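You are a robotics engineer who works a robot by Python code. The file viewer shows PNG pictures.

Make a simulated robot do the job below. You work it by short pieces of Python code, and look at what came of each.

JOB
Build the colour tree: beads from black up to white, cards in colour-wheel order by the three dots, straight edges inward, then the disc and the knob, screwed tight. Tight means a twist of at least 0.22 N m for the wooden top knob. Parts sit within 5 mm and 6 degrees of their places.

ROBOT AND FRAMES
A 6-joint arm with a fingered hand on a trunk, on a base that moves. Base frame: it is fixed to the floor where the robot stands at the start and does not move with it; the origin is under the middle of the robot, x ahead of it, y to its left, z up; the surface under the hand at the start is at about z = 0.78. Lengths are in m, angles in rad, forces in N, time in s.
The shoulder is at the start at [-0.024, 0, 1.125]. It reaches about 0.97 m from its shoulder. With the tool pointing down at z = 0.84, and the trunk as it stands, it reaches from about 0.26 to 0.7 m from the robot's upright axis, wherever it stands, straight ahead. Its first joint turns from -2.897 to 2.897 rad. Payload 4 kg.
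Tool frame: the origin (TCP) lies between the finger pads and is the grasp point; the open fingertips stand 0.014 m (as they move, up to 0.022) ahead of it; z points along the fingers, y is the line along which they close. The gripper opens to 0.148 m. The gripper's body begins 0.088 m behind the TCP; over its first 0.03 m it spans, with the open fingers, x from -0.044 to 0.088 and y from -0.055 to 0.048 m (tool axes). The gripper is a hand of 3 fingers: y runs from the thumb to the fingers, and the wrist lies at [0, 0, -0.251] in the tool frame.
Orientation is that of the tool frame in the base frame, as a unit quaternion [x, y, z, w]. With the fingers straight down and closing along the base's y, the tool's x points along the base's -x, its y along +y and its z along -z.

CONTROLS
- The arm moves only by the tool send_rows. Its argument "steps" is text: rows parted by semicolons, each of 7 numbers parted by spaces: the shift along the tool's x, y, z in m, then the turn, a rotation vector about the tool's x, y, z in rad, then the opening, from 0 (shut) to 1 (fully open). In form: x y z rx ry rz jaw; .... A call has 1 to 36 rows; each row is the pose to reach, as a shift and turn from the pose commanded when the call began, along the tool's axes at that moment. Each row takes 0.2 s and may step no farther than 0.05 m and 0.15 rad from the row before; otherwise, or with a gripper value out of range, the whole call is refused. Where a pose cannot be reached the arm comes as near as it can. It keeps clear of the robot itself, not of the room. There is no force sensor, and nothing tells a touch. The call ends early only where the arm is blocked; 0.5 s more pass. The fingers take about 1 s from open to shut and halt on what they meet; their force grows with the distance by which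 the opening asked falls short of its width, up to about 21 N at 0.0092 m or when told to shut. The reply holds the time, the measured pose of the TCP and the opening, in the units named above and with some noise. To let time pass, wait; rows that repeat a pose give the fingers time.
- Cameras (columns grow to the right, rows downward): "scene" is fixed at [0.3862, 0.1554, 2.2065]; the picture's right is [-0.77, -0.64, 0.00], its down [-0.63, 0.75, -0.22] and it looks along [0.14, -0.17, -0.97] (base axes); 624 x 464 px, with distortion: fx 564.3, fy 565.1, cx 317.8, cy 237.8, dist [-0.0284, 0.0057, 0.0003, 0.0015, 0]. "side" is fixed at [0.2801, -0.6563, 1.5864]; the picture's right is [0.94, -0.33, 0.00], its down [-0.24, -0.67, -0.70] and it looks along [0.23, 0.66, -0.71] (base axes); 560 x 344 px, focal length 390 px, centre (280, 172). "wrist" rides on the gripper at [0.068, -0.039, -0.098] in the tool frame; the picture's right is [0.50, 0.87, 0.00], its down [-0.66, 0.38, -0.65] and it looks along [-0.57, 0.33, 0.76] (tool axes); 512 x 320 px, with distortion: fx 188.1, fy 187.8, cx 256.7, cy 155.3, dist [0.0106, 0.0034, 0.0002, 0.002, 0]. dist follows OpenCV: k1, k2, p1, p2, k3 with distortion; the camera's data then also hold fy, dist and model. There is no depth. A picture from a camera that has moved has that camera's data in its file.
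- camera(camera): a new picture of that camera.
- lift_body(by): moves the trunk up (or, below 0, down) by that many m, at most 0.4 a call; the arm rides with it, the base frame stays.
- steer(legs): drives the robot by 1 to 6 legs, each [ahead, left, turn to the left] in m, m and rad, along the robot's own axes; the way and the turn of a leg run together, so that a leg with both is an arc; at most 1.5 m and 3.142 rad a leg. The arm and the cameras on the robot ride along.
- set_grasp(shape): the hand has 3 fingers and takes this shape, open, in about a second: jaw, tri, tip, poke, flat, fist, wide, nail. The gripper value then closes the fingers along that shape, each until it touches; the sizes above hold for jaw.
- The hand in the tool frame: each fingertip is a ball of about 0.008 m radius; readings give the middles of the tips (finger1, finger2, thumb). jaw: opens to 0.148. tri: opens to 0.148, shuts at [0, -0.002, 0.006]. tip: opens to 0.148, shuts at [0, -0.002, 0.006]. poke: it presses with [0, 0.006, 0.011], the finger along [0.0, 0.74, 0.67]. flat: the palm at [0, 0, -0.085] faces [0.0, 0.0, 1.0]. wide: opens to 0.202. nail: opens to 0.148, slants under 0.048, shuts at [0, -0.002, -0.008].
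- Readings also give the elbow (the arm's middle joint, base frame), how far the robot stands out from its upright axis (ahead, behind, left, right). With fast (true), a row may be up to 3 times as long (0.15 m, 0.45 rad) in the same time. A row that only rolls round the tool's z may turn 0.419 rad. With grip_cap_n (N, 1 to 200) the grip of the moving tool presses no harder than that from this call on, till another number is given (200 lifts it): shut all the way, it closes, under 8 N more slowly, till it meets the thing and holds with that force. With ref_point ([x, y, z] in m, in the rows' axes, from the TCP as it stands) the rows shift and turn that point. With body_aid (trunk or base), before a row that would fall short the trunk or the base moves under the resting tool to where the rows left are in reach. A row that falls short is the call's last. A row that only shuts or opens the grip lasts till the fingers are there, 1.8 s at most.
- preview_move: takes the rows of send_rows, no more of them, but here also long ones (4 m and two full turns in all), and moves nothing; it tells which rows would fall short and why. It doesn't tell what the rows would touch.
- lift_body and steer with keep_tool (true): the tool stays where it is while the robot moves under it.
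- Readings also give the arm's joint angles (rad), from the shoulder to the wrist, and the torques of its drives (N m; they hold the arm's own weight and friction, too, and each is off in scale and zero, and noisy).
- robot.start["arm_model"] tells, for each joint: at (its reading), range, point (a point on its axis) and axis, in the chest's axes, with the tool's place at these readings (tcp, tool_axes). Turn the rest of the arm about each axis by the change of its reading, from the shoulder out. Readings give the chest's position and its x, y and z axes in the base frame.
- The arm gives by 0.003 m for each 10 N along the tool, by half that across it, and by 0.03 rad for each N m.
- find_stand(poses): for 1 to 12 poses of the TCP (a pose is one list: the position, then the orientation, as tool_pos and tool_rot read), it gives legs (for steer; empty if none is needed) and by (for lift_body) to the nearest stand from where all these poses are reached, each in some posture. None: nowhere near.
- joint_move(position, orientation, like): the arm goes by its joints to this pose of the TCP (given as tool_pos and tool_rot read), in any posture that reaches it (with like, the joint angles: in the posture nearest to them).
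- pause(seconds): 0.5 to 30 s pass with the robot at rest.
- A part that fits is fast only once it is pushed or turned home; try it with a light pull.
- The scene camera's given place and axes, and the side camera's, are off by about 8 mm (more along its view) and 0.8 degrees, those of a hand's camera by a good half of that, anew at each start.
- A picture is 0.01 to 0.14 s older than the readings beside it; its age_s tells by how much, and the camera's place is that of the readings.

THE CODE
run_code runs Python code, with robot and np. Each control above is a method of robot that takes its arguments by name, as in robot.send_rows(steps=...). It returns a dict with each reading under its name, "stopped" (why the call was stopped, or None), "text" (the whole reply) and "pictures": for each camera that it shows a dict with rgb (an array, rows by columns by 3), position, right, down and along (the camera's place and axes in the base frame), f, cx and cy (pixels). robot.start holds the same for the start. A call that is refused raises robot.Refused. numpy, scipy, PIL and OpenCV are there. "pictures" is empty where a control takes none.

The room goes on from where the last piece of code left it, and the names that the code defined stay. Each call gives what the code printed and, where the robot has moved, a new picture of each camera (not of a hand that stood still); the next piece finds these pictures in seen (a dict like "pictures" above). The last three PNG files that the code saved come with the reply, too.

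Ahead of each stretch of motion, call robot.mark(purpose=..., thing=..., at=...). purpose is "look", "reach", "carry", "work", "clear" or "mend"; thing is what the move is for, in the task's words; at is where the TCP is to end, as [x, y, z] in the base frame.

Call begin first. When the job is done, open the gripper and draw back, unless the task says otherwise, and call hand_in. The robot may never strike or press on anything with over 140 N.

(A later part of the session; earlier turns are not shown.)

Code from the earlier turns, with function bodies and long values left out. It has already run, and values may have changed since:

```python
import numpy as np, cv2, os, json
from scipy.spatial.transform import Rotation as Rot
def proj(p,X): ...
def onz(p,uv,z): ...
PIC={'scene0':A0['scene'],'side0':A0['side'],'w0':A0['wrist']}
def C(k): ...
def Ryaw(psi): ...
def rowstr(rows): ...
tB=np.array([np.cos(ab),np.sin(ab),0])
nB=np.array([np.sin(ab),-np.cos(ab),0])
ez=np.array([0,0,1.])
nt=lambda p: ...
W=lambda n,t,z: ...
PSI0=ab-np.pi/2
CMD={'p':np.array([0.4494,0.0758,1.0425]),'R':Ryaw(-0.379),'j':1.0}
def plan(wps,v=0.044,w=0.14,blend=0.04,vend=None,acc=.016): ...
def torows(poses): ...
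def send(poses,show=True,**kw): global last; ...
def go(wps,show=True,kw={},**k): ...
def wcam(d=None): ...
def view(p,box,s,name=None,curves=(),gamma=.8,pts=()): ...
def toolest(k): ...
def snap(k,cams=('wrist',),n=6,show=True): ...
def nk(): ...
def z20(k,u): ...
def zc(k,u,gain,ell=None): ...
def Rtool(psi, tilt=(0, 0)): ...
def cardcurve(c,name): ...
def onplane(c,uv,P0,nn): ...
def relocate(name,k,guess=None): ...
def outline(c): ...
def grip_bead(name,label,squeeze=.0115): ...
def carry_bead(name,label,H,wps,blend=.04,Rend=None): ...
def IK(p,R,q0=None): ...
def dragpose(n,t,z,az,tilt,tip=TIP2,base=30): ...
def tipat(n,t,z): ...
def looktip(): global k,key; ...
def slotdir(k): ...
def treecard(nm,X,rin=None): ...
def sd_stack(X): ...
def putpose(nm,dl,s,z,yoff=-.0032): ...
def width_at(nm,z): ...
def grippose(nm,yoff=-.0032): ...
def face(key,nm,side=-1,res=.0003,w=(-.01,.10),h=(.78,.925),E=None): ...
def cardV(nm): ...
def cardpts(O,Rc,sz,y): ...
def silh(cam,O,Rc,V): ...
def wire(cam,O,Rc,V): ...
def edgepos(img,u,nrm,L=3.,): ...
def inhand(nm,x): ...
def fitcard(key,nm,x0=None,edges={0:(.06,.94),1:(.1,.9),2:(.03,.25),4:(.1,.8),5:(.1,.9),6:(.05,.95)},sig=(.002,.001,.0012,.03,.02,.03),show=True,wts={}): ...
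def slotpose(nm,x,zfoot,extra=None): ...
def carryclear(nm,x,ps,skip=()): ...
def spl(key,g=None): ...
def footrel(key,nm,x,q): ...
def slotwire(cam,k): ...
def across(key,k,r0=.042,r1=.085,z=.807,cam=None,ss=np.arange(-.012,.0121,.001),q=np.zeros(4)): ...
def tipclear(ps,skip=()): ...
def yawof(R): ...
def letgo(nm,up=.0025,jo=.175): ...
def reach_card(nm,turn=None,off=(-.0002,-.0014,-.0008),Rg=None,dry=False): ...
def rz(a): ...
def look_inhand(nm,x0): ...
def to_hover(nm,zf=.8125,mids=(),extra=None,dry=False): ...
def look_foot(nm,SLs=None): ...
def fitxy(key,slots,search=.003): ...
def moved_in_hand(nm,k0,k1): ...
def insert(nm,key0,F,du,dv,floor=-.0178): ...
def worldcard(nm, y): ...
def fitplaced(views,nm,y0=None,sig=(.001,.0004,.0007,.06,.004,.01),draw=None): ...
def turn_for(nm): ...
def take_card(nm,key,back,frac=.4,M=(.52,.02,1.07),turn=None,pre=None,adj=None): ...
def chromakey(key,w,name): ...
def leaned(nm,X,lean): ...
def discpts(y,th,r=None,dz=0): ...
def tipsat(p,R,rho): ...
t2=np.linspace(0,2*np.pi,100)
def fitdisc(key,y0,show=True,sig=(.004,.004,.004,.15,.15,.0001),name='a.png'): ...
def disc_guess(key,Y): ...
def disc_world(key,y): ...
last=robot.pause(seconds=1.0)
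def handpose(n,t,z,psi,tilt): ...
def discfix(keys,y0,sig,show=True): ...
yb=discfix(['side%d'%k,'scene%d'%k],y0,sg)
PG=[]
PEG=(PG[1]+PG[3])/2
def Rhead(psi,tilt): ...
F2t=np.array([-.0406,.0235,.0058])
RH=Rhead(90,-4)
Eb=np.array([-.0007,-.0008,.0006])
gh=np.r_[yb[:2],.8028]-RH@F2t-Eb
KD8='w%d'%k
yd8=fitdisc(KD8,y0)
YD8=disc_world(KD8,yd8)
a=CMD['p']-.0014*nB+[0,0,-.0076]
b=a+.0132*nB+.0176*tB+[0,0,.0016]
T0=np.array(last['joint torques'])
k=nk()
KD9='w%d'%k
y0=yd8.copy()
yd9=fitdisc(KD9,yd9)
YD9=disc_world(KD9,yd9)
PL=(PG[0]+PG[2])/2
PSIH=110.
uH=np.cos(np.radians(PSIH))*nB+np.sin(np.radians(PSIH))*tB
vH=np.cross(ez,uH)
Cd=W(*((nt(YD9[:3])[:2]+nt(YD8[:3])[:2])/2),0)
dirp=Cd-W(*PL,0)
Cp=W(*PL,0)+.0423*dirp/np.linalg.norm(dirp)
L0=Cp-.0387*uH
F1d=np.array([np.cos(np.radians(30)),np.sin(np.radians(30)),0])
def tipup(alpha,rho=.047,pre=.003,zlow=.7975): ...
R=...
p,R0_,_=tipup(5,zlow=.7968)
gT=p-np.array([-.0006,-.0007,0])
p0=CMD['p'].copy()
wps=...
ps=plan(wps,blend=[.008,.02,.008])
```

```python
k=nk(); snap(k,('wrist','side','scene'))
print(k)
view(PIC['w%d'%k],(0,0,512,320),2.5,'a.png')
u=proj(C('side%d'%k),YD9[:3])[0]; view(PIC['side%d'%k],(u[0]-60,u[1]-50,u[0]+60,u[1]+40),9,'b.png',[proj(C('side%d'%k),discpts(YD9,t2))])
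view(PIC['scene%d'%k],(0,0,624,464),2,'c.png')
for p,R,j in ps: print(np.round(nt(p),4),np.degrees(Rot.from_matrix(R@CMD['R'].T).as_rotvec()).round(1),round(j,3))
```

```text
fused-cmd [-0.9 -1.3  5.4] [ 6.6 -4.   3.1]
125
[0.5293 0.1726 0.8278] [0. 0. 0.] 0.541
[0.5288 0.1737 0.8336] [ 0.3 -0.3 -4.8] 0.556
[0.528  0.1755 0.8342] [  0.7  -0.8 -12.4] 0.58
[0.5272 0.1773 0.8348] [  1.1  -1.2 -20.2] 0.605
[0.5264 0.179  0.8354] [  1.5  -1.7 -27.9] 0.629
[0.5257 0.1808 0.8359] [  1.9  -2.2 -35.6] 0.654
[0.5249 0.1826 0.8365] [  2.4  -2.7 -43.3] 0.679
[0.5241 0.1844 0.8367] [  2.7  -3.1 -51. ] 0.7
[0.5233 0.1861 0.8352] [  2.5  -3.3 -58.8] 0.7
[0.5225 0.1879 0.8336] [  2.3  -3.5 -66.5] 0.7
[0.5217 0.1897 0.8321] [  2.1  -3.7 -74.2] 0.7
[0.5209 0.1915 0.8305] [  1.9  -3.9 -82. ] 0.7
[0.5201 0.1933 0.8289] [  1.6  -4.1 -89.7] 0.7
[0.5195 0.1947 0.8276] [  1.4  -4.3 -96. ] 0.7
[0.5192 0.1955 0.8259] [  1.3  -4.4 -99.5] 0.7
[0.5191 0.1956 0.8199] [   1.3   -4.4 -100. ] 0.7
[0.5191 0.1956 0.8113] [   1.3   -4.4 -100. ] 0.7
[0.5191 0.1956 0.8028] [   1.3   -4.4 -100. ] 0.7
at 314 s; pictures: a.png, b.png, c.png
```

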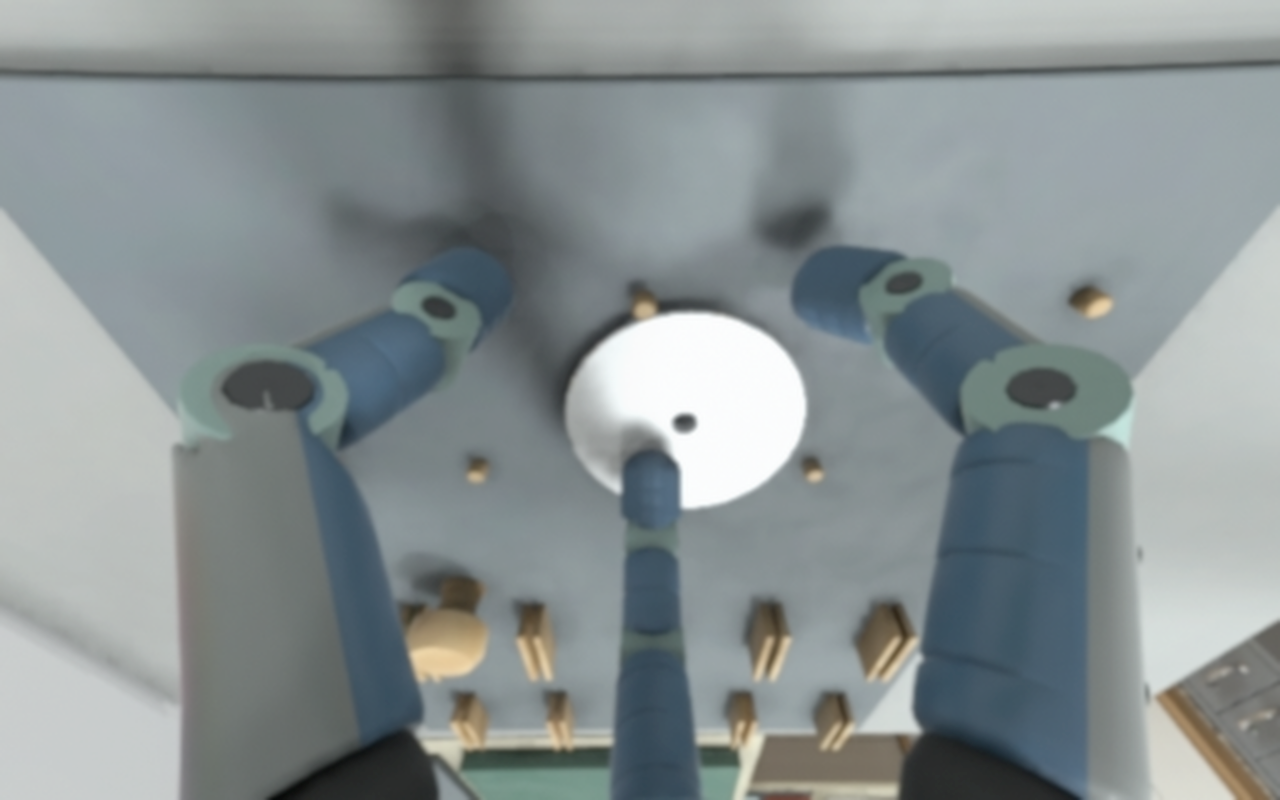

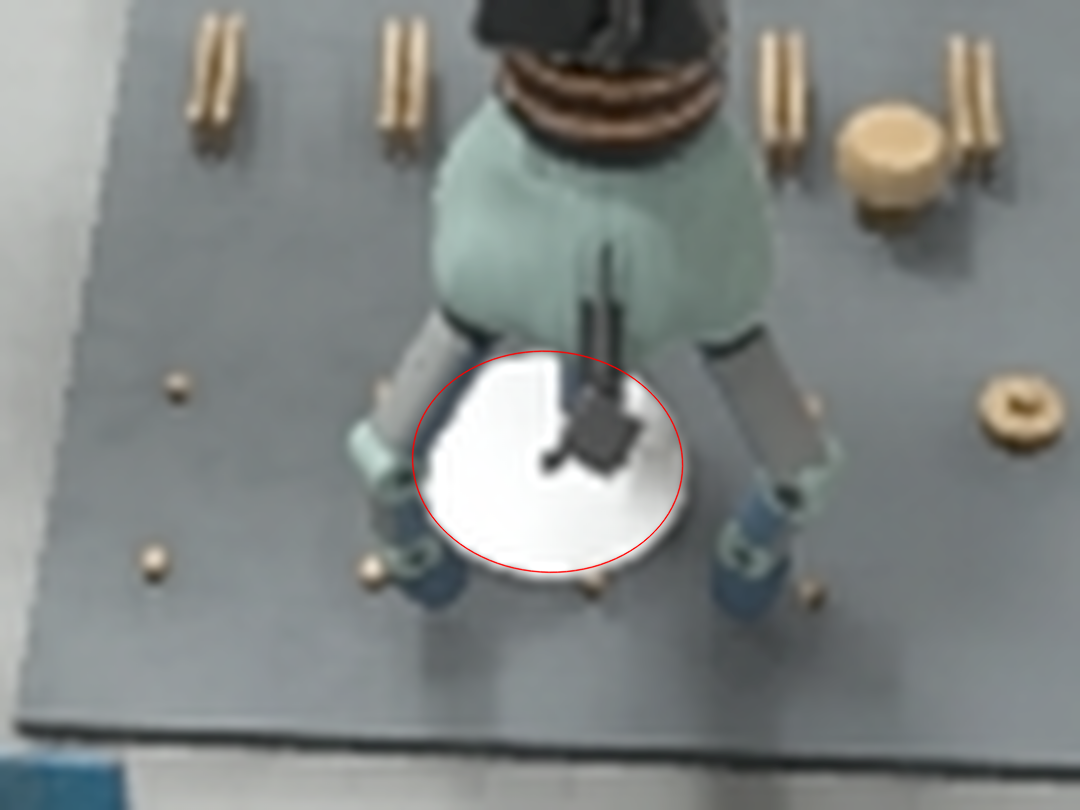

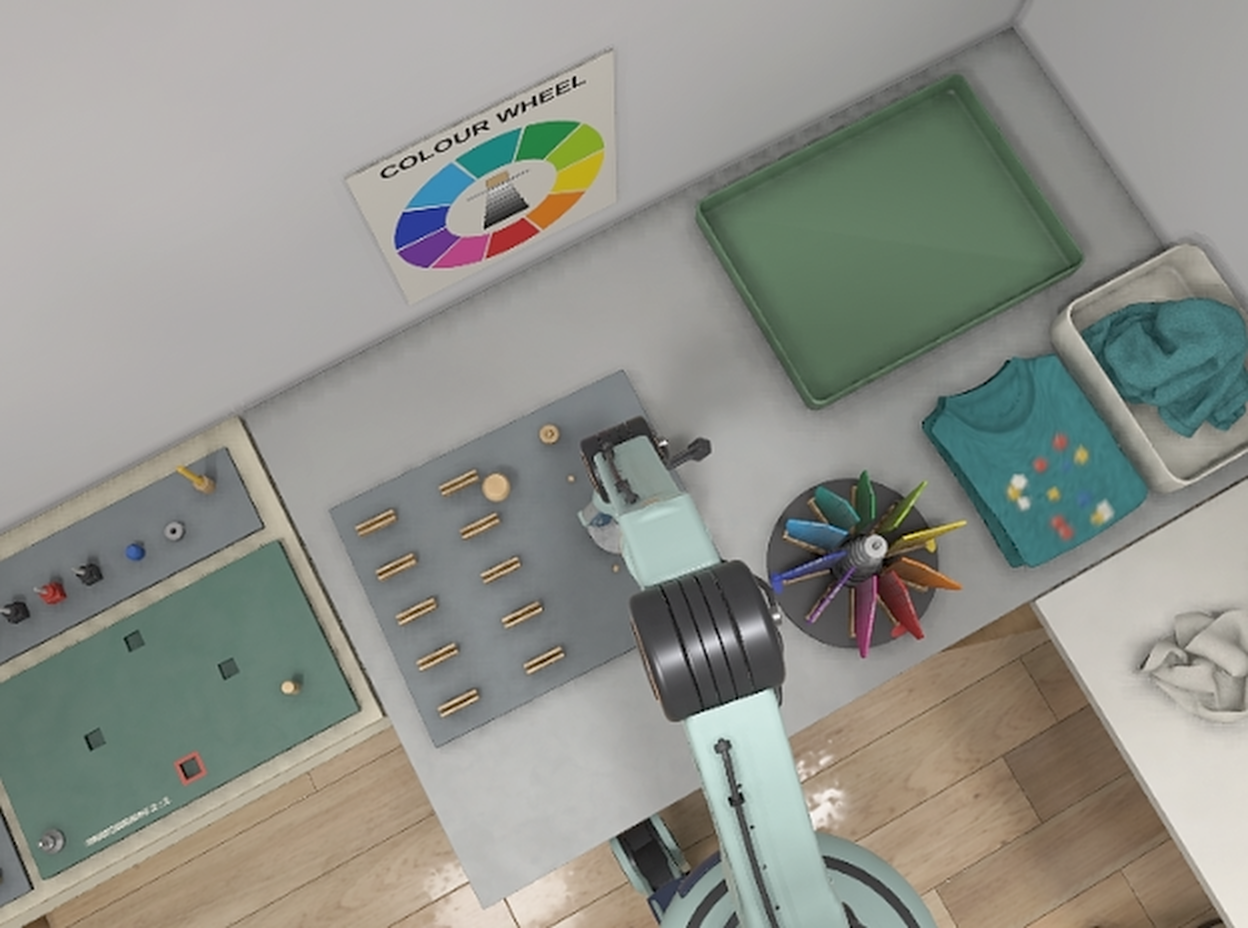

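```python
robot.mark(purpose='mend',thing='disc',at=[float(v) for v in gT])
r=send(ps)
k=nk(); snap(k,('wrist','side','scene'))
y=fitdisc('w%d'%k,disc_guess('w%d'%k,YD9)); Y10=disc_world('w%d'%k,y)
view(PIC['w%d'%k],(0,0,512,320),2.5,'b.png')
u=proj(C('side%d'%k),YD9[:3])[0]; view(PIC['side%d'%k],(u[0]-60,u[1]-50,u[0]+60,u[1]+40),9,'c.png',[proj(C('side%d'%k),discpts(Y10,t2))])
print(r['text'])
```

```text
t=317.7 rows=18 cmd [ 0.554  -0.0282  0.8028] read-cmd [-0.  -0.4  1.2] rot [ 0.  0. -1.]
   grip 0.1026 tips [[0.0513, 0.0296, 0.0059], [-0.0506, 0.0291, 0.0066], [-0.0001, -0.0599, 0.0059]] tq [1.09, -18.85, 0.7, -4.44, -0.01, -0.17, -0.02] q [0.148, 0.737, 0.0, 1.766, 0.044, 0.506, -1.026] trunk [-0.275, 0.042]
fused-cmd [-0.6 -0.1  0.2] [ 1.  -1.3 -0.4]
w126 disc in tool [4.02 3.54 9.  ] tilt [-5.01  1.75] R 40.20 top edge z at F1,F2,T [6.2, 8.3, 12.5] rms 0.15 n 120
disc centre nt [0.5178 0.2006 0.794 ] tilt about n,t [ 5.  -1.9] high side azimuth (n,t) 69 top z min/max 0.7902 0.7978
time: 317.7
tool_pos: [0.554, -0.0286, 0.804]
tool_rot: [0.527, 0.85, 0.0, 0.0]
grip_width: 0.1026
shape: jaw
fingertips: [[0.0513, 0.0296, 0.0059], [-0.0506, 0.0291, 0.0066], [-0.0001, -0.0599, 0.0059]]
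joint angles: [0.148, 0.737, 0.0, 1.766, 0.044, 0.506, -1.026]
joint torques: [1.09, -18.85, 0.7, -4.44, -0.01, -0.17, -0.02]
elbow: [0.3819, 0.0773, 1.3366]
joints allow a turn about the tool's z of: [4.014, -1.92]
trunk travel left (down, up): [-0.275, 0.042]
robot x, y, heading: [0.1341, 0.2217, -0.378]
stands out: [0.563, 0.278, 0.354, 0.26]
chest position: [0.0837, 0.2411, 1.1285]
chest axes: [[0.9207, -0.3673, -0.1322], [0.3706, 0.9288, 0.0], [0.1228, -0.049, 0.9912]]
at 318 s; pictures: scene, wrist, side, a.png, b.png, c.png
```

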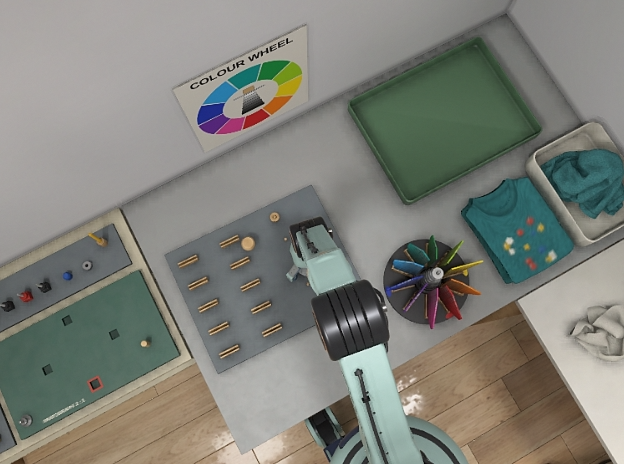

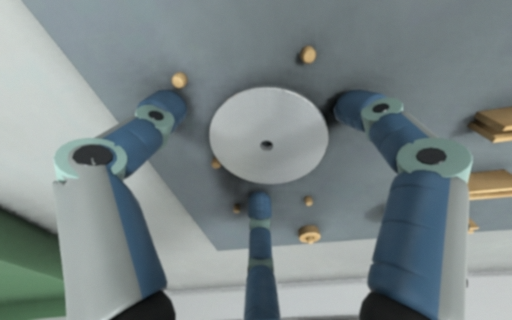

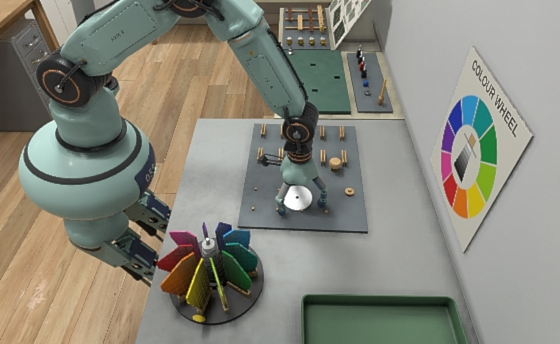

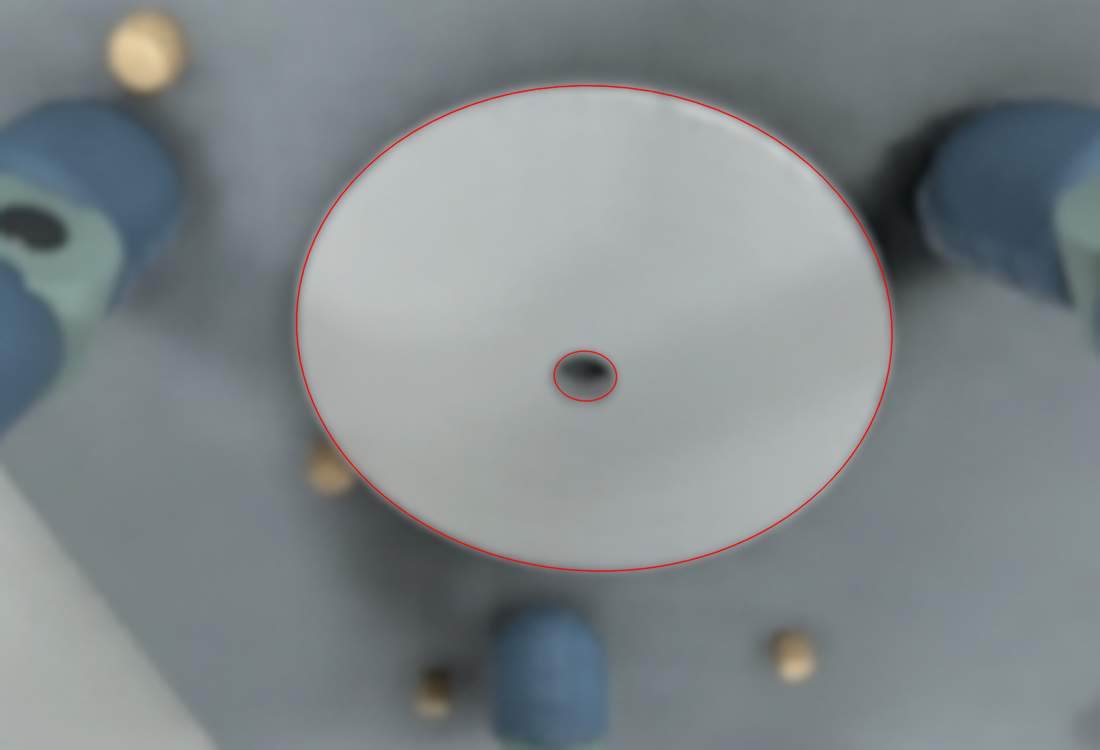

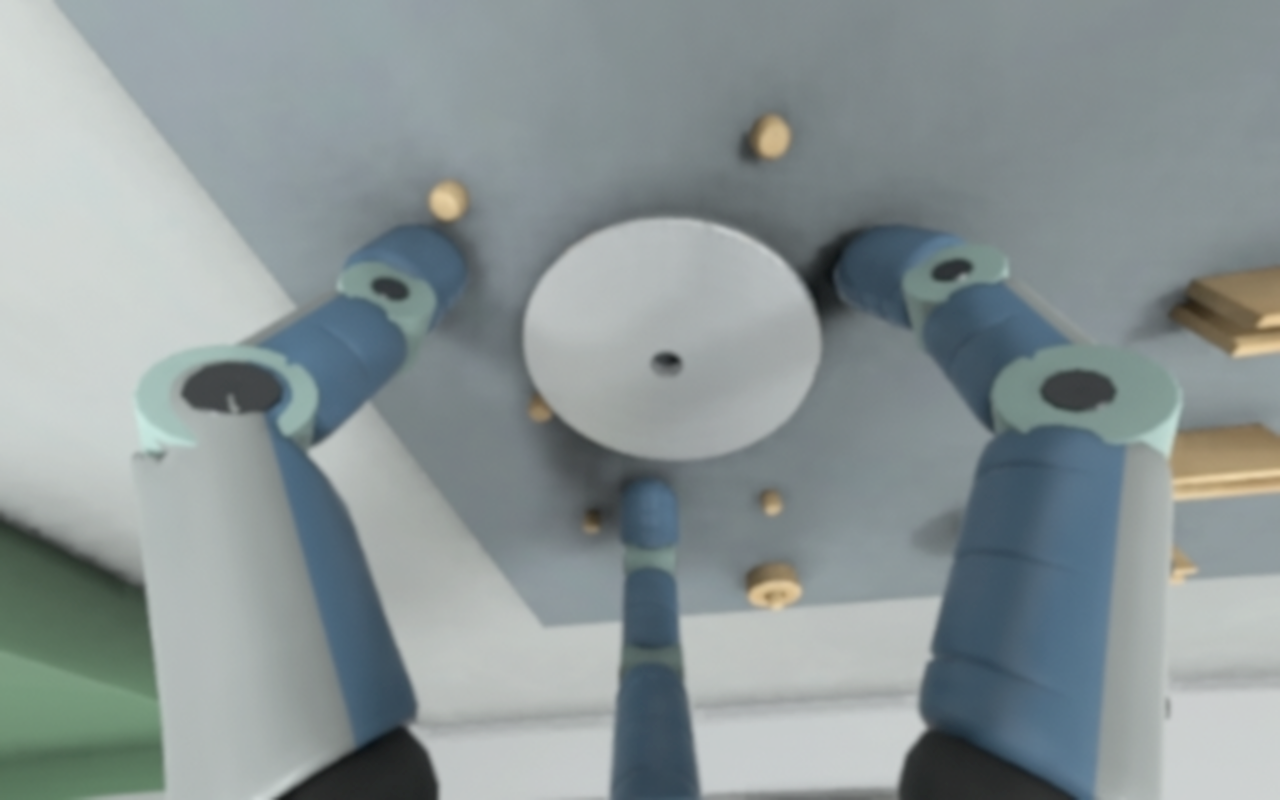

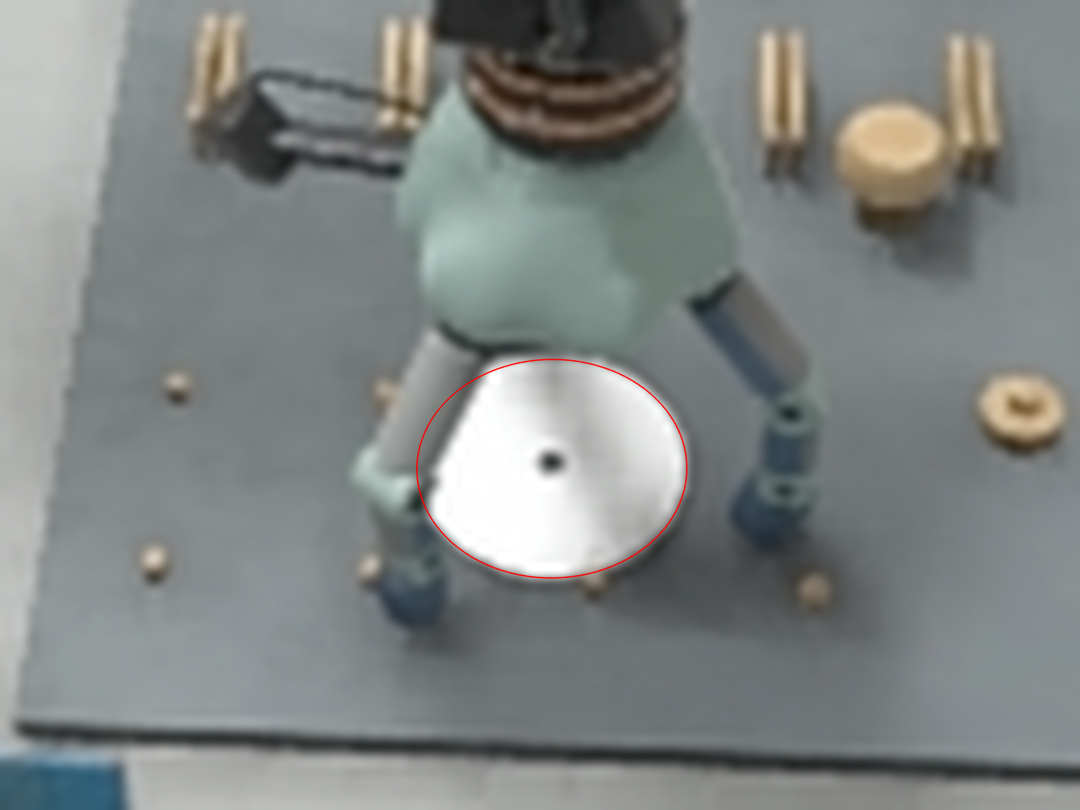

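```python
m=wcam()
pt,Rt=toolest('w126'); print(pt,CMD['p'])
for nm,uv in dict(PL=(216,163.6),a=(179.5,80.5),b=(308.5,54.5),c=(237,208.3),d=(308.6,201.2)).items():
    c=C('w126'); X=onz(c,np.array(uv),0.7925); X=np.array(X).ravel(); print(nm,np.round(nt(X),4),(Rt.T@(X-pt)*1e3).round(1), 'u,v',round((X-pt)@uH*1e3,1),round((X-pt)@vH*1e3,1))
print('L0',np.round(nt(L0),4),round((L0-pt)@uH*1e3,1),round((L0-pt)@vH*1e3,1))
print('disc',round((Y10[:3]-pt)@uH*1e3,1),round((Y10[:3]-pt)@vH*1e3,1))
for a in [5,10,15,20,25,30]:
    p,R,tl=tipup(a); print(a,np.round((p-gT)@np.c_[uH,vH,ez]*1e3,1),round(tl,1),tipsat(p,R,.047)[:,2].round(4))
print(np.degrees(Rot.from_matrix(R0_@tipup(5)[1].T).as_rotvec()))
```

```text
[ 0.5534 -0.0283  0.803 ] [ 0.554  -0.0282  0.8028]
PL [0.5302 0.16   0.7925] [-31.6 -19.6  10.4] u,v -37.1 1.1
a [0.4667 0.16   0.7925] [ 17.  -60.4  10.4] u,v -15.4 60.8
b [0.4659 0.2289 0.7925] [61.9 -8.2 10.5] u,v 49.5 38.0
c [0.5917 0.1614 0.7925] [-77.9  21.   10.5] u,v -56.9 -57.2
d [0.5921 0.23   0.7925] [-34.1  73.9  10.6] u,v 7.4 -81.0
L0 [0.5304 0.1629 0.787 ] -34.5 -0.1
disc 5.3 -1.1
5 [-0.7  0.6  0.7] 0.0 [0.7975 0.7975 0.7975]
10 [-1.8  0.6  2.5] 4.5 [0.803  0.7975 0.7975]
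15 [-3.2  0.6  4.7] 10.1 [0.8099 0.7975 0.7975]
20 [-4.7  0.6  6.8] 15.7 [0.8166 0.7975 0.7975]
25 [-6.3  0.6  8.8] 21.2 [0.823  0.7975 0.7975]
30 [-8.1  0.6 10.6] 26.8 [0.8292 0.7975 0.7975]
[0. 0. 0.]
at 318 s; pictures: none, as the robot has not moved
```

```python
robot.mark(purpose='mend',thing='disc',at=[float(v) for v in gT])
js=[.62,.56,.0765/.148]
r=send([(CMD['p'].copy(),CMD['R'].copy(),j) for j in js],grip_cap_n=6)
k=nk(); snap(k,('wrist','side'))
y=fitdisc('w%d'%k,y); Y10=disc_world('w%d'%k,y)
tp=np.array(r['fingertips']); print('rho',np.hypot(tp[:,0],tp[:,1]).round(4),tp[:,2])
```

```text
t=320.4 rows=3 cmd [ 0.554  -0.0282  0.8028] read-cmd [-0.3  0.   1.5] rot [ 0.  0. -1.]
   grip 0.0774 tips [[0.0422, 0.0242, 0.0059], [-0.0404, 0.0223, 0.0065], [-0.0003, -0.0471, 0.006]] tq [1.48, -19.08, 0.58, -4.42, -0.19, -0.42, 0.04] q [0.148, 0.737, 0.0, 1.768, 0.045, 0.504, -1.028] trunk [-0.275, 0.042]
fused-cmd [-1.   0.4  0.3] [ 1.2 -1.7  0.2]
w127 disc in tool [2.12 2.59 9.5 ] tilt [-4.94  1.79] R 40.19 top edge z at F1,F2,T [6.7, 8.9, 13.0] rms 0.31 n 118
disc centre nt [0.5181 0.1989 0.7936] tilt about n,t [ 5.  -1.9] high side azimuth (n,t) 70 top z min/max 0.7898 0.7974
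rho [0.0486 0.0461 0.0471] [0.0059 0.0065 0.006 ]
at 320 s; pictures: scene, wrist, side, a.png
```

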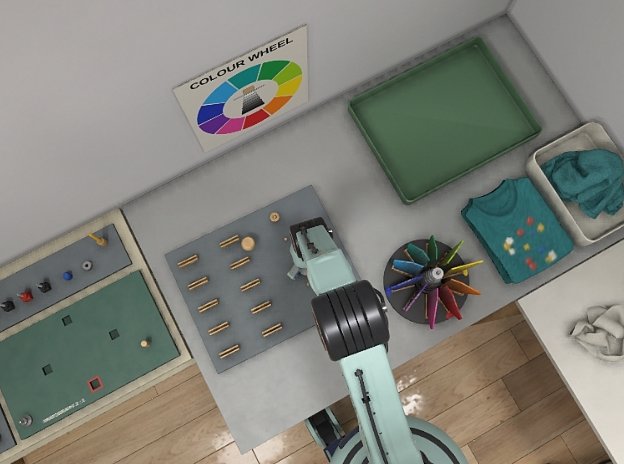

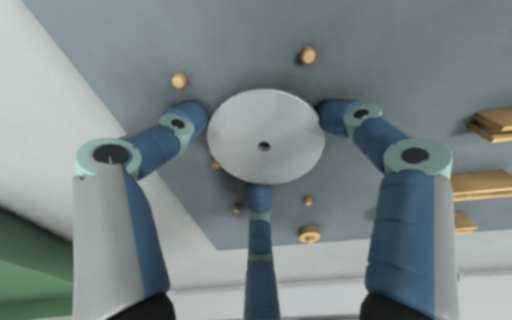

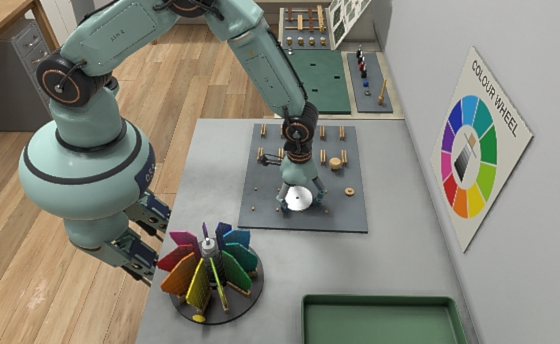

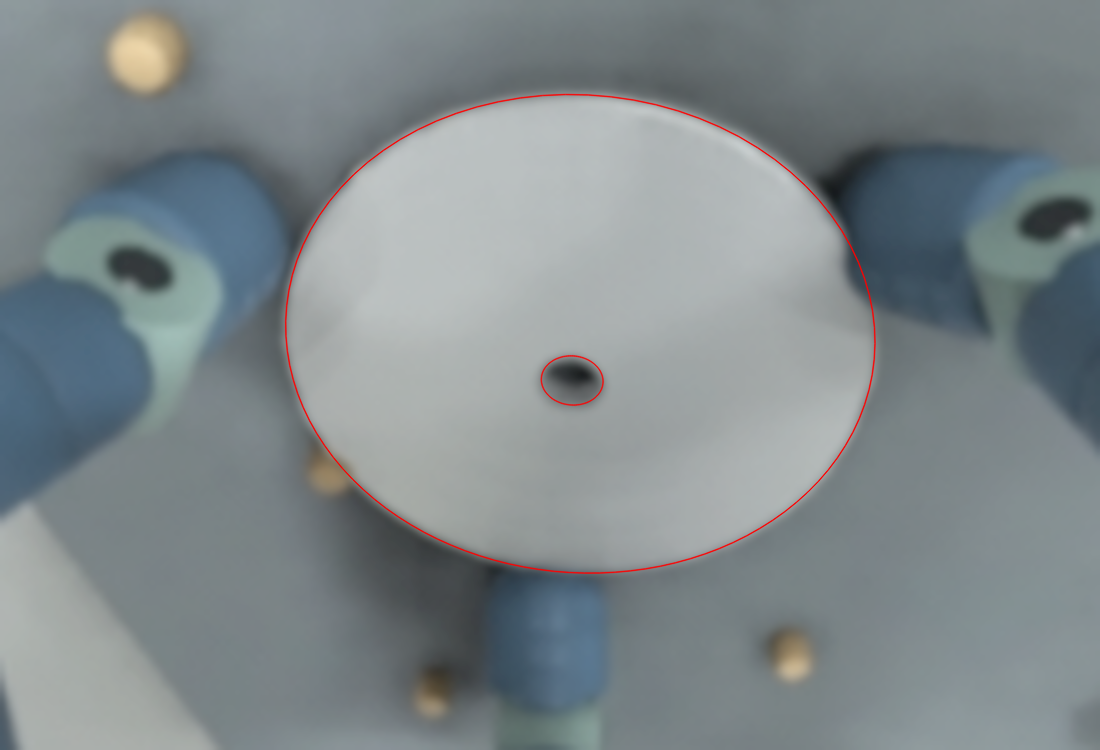

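```python
j=CMD['j']
ps=[]
for a in [6.5,8.5,11,14,17,20,23,25.5,27]:
    p,R,tl=tipup(a,pre=.0042); ps.append((p-0.001*vH,R,j))
for p,R,_ in ps: print(np.round((p-gT)@np.c_[uH,vH,ez]*1e3,1),tipsat(p,R,.047)[:,2].round(4))
print(tipclear(ps))
print(robot.preview_move(steps=rowstr(torows(ps)))['text'])
robot.mark(purpose='mend',thing='disc',at=[float(v) for v in ps[-1][0]])
r=send(ps)
k=nk(); snap(k,('wrist','side'))
Yg=Y10.copy(); a=np.radians(27); Yg[:3]=L0+.0387*np.cos(a)*uH+ez*(.0387*np.sin(a))+.004*(ez*np.cos(a)-uH*np.sin(a)); rv=-a*vH; Yg[3:5]=rv@nB,rv@tB
y=fitdisc('w%d'%k,disc_guess('w%d'%k,Yg)); Y11=disc_world('w%d'%k,y)
tp=np.array(r['fingertips']); print('rho',np.hypot(tp[:,0],tp[:,1]).round(4),tp[:,2])
u=proj(C('side%d'%k),YD9[:3])[0]; view(PIC['side%d'%k],(u[0]-60,u[1]-50,u[0]+60,u[1]+40),9,'c.png',[proj(C('side%d'%k),discpts(Y11,t2))])
```

```text
[-2.1 -0.4  0.9] [0.798  0.7975 0.7975]
[-2.6 -0.4  1.8] [0.8008 0.7975 0.7975]
[-3.2 -0.4  2.9] [0.8042 0.7975 0.7975]
[-4.1 -0.4  4.2] [0.8082 0.7975 0.7975]
[-4.9 -0.4  5.5] [0.8122 0.7975 0.7975]
[-5.8 -0.4  6.7] [0.8162 0.7975 0.7975]
[-6.8 -0.4  7.9] [0.82   0.7975 0.7975]
[-7.7 -0.4  8.8] [0.8232 0.7975 0.7975]
[-8.2 -0.4  9.4] [0.825  0.7975 0.7975]
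[(-6.7, 'disc', 0), (0.6, 'board', 0), (10.8, 'peg2', 0), (15.7, 'peg5', 0)]
every row is in reach
fingertips at the last pose, as now bent (base frame): [[0.556, 0.009, 0.826], [0.592, -0.059, 0.798], [0.512, -0.054, 0.798]]
t=322.7 rows=9 cmd [ 0.554  -0.0364  0.8122] read-cmd [-1.1  1.7  2.2] rot [-2. -2.  3.]
   grip 0.0774 tips [[0.0414, 0.024, 0.0055], [-0.0404, 0.0223, 0.0065], [-0.0003, -0.0471, 0.006]] tq [4.55, -19.99, 0.66, -6.45, -0.56, -1.01, -0.01] q [0.312, 0.853, 0.0, 1.536, 0.457, 0.923, -1.491] trunk [-0.275, 0.042]
fused-cmd [-0.7  1.8  1.1] [-3.6 -2.3  2.3]
w128 disc in tool [3.16 3.17 7.92] tilt [-1.3   2.05] R 40.20 top edge z at F1,F2,T [6.2, 8.7, 8.8] rms 0.27 n 112
disc centre nt [0.5197 0.1965 0.8077] tilt about n,t [23.6  8.2] high side azimuth (n,t) 110 top z min/max 0.7907 0.8247
rho [0.0479 0.0461 0.0471] [0.0055 0.0065 0.006 ]
at 323 s; pictures: scene, wrist, side, a.png, c.png
```

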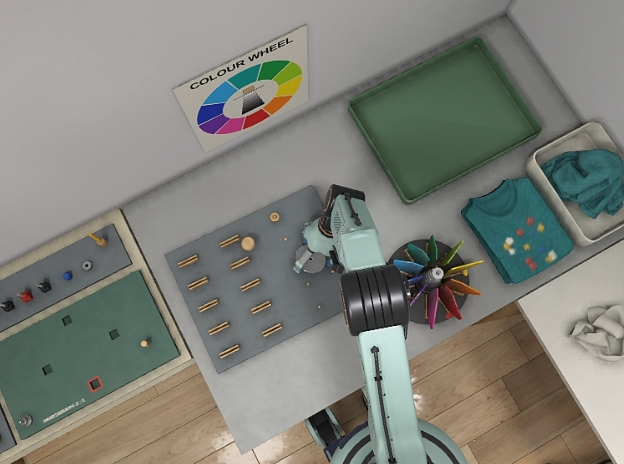

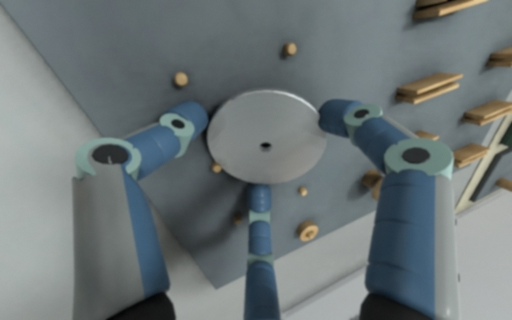

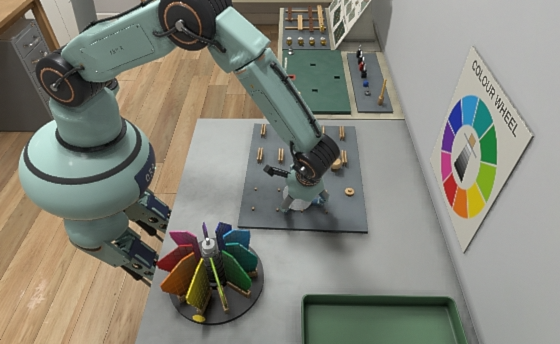

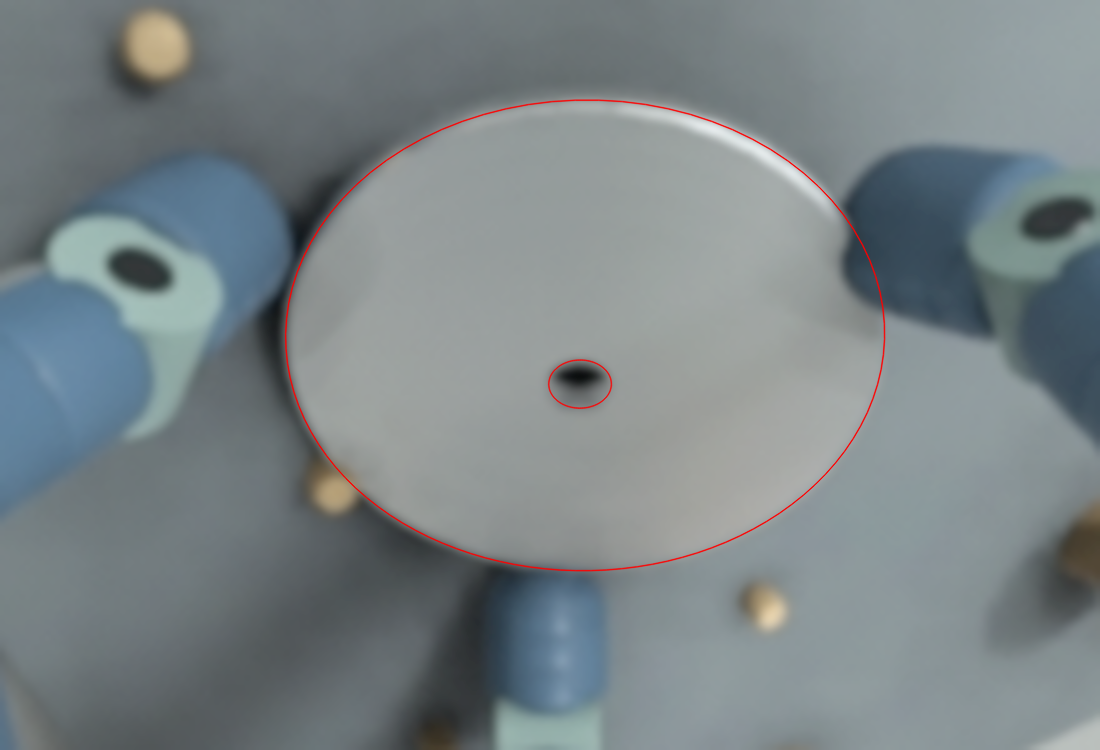

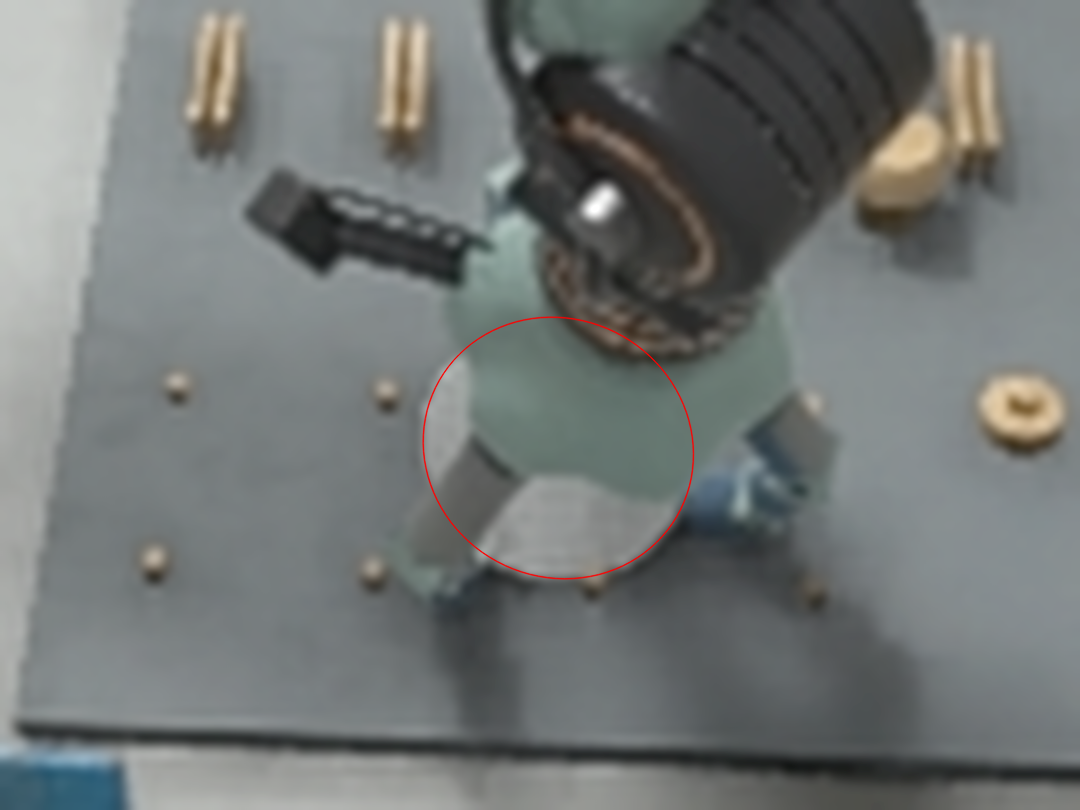

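```python
def tipup2(alpha,rlow,pre=.0048,zlow=.7968):
    rho=.047; a=np.radians(alpha); r=.0387+.0453-pre; hi=L0+(.002*np.sin(a)+r*np.cos(a))*uH+ez*(r*np.sin(a)+.002*np.cos(a))
    tl=np.arcsin((hi[2]-zlow)/(rho+.5*rlow)); R=Rot.from_rotvec(-tl*vH).as_matrix()@Ryaw(PSI0+np.radians(PSIH-150))
    return hi-R@(rho*F1d+[0,0,.006])-.001*vH,R,np.degrees(tl)
j=CMD['j']; ps=[]
for a,rl,op,zl in [(29,.047,.0765,.7973),(31.5,.047,.0765,.797),(33.5,.0465,.0765,.7968),(34,.0445,.073,.7965),(34,.043,.0695,.7963),(34,.043,.065,.7963)]:
    p,R,tl=tipup2(a,rl,zlow=zl); ps.append((p,R,op/.148)); print(np.round((p-gT)@np.c_[uH,vH,ez]*1e3,1),round(tl,1),tipsat(p,R,.047)[:,2].round(4))
print(tipclear(ps,skip=('disc',)))
print(robot.preview_move(steps=rowstr(torows(ps)))['text'])
robot.mark(purpose='mend',thing='disc',at=[float(v) for v in ps[-1][0]])
r=send(ps,grip_cap_n=9)
k=nk(); snap(k,('wrist','side'))
y=fitdisc('w%d'%k,y); Y11=disc_world('w%d'%k,y)
tp=np.array(r['fingertips']); print('rho',np.hypot(tp[:,0],tp[:,1]).round(4),tp[:,2])
u=proj(C('side%d'%k),YD9[:3])[0]; view(PIC['side%d'%k],(u[0]-60,u[1]-50,u[0]+60,u[1]+40),9,'c.png',[proj(C('side%d'%k),discpts(Y11,t2))])
```

```text
[-9.5 -0.4  9.9] 25.0 [0.8271 0.7973 0.7973]
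[-10.3  -0.4  10.5] 28.0 [0.8301 0.797  0.797 ]
[-11.   -0.4  10.9] 30.4 [0.8324 0.7967 0.7967]
[-10.9  -0.4  10.5] 31.8 [0.8329 0.7958 0.7958]
[-10.7  -0.4  10.1] 32.3 [0.8329 0.7952 0.7952]
[-10.7  -0.4  10.1] 32.3 [0.8329 0.7952 0.7952]
[(-0.5, 'board', 4), (12.0, 'peg2', 2), (12.8, 'peg6', 2), (24.0, 'peg4', 5)]
every row is in reach
fingertips at the last pose, as now bent (base frame): [[0.557, 0.003, 0.834], [0.592, -0.059, 0.796], [0.512, -0.054, 0.796]]
t=324.3 rows=6 cmd [ 0.5538 -0.039   0.8129] read-cmd [-0.5 -0.8  2.5] rot [-4.  3.  1.]
   grip 0.0725 tips [[0.043, 0.0248, 0.0066], [-0.0362, 0.0209, 0.0049], [-0.0002, -0.0417, 0.0057]] tq [2.68, -20.13, 0.67, -5.34, -0.19, -0.73, 0.01] q [0.365, 0.942, 0.0, 1.4, 0.525, 1.122, -1.552] trunk [-0.275, 0.042]
fused-cmd [-0.2 -0.9  1.9] [-2.8  3.3  1.3]
w129 disc in tool [5.35 4.29 7.71] tilt [-0.21  0.42] R 40.20 top edge z at F1,F2,T [7.4, 7.9, 7.9] rms 0.40 n 99
disc centre nt [0.521  0.1944 0.8118] tilt about n,t [30.4 10.8] high side azimuth (n,t) 110 top z min/max 0.7904 0.8333
rho [0.0496 0.0418 0.0417] [0.0066 0.0049 0.0057]
at 324 s; pictures: scene, wrist, side, a.png, c.png
```

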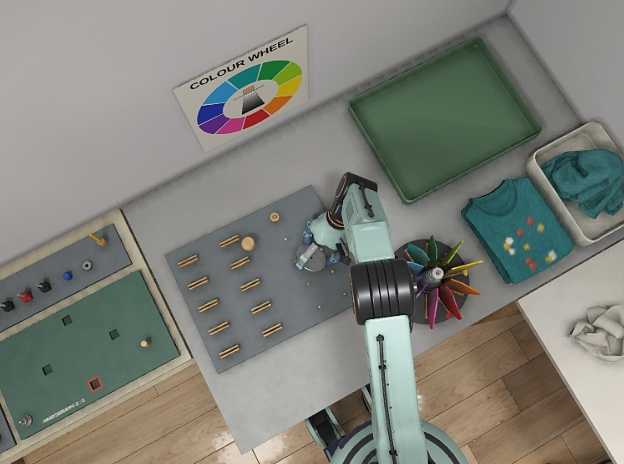

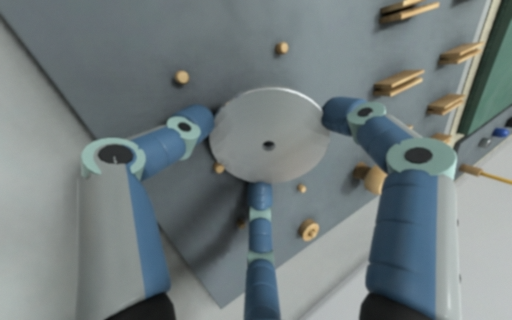

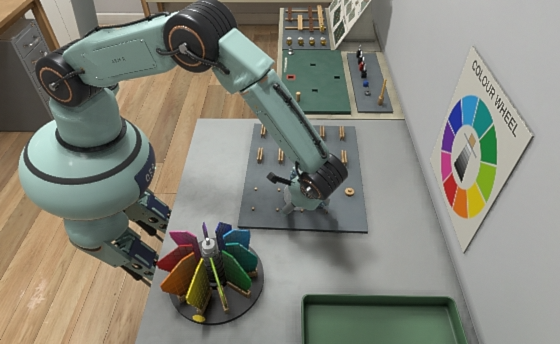

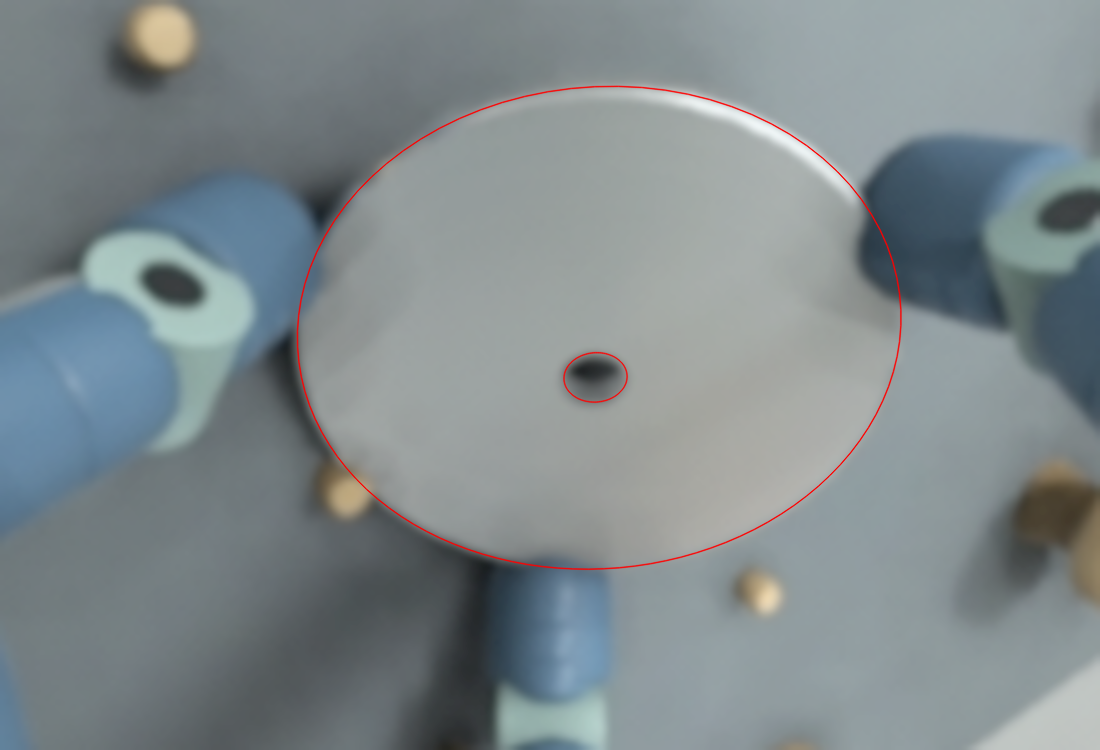

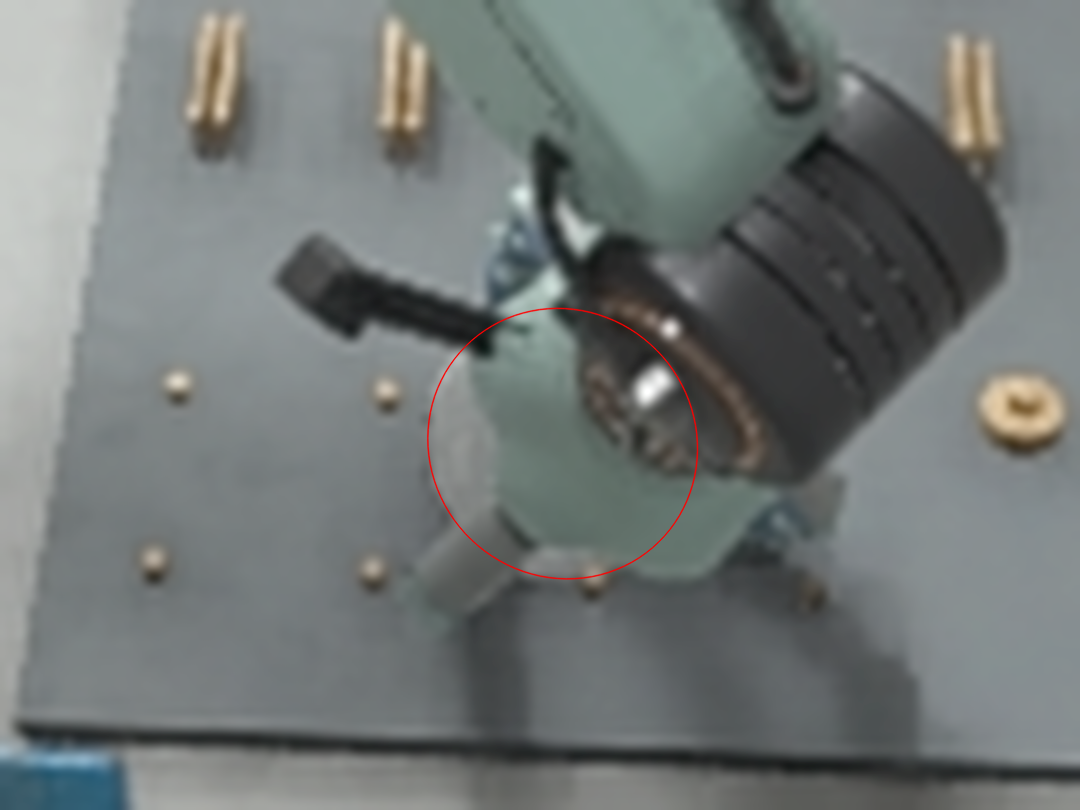

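```python
def fitdisc2(key,y0,name='a.png',sig=(.004,.004,.004,.15,.15,.0001),t=.004,show=True,gmin=5):
    """silhouette fit: outer edge = top edge on the far side, bottom edge on the near side; plus hole"""
    m=wcam(); img=spl(key,1.); f=PIC[key]['f32']; th=np.linspace(0,2*np.pi,120,endpoint=False); y=y0.copy(); sig=np.array(sig)
    def pts(y,th,r=None,dz=None):
        Rd=Rot.from_rotvec([y[3],y[4],0]).as_matrix(); r_=y[5] if r is None else r
        cl=Rd.T@(m['position']-y[:3])
        if dz is None: dz=np.where(cl[0]*np.cos(th)+cl[1]*np.sin(th)>r_,t,0.)
        return y[:3]+np.c_[r_*np.cos(th),r_*np.sin(th),dz+0*th]@Rd.T
    return pts
pts=fitdisc2('w129',y)
im=view(PIC['w129'],(200,78,340,195),9,'a.png',[],.7)
im=view(PIC['w127'],(200,78,340,195),9,'b.png',[],.7)
im=view(PIC['w129'],(255,135,282,156),40,'c.png',[proj(wcam(),pts(y,t2,.0043,0.)),(proj(wcam(),pts(y,t2,.0043,.004)),(0,255,0))],.7)
```

```text
at 324 s; pictures: a.png, b.png, c.png
```

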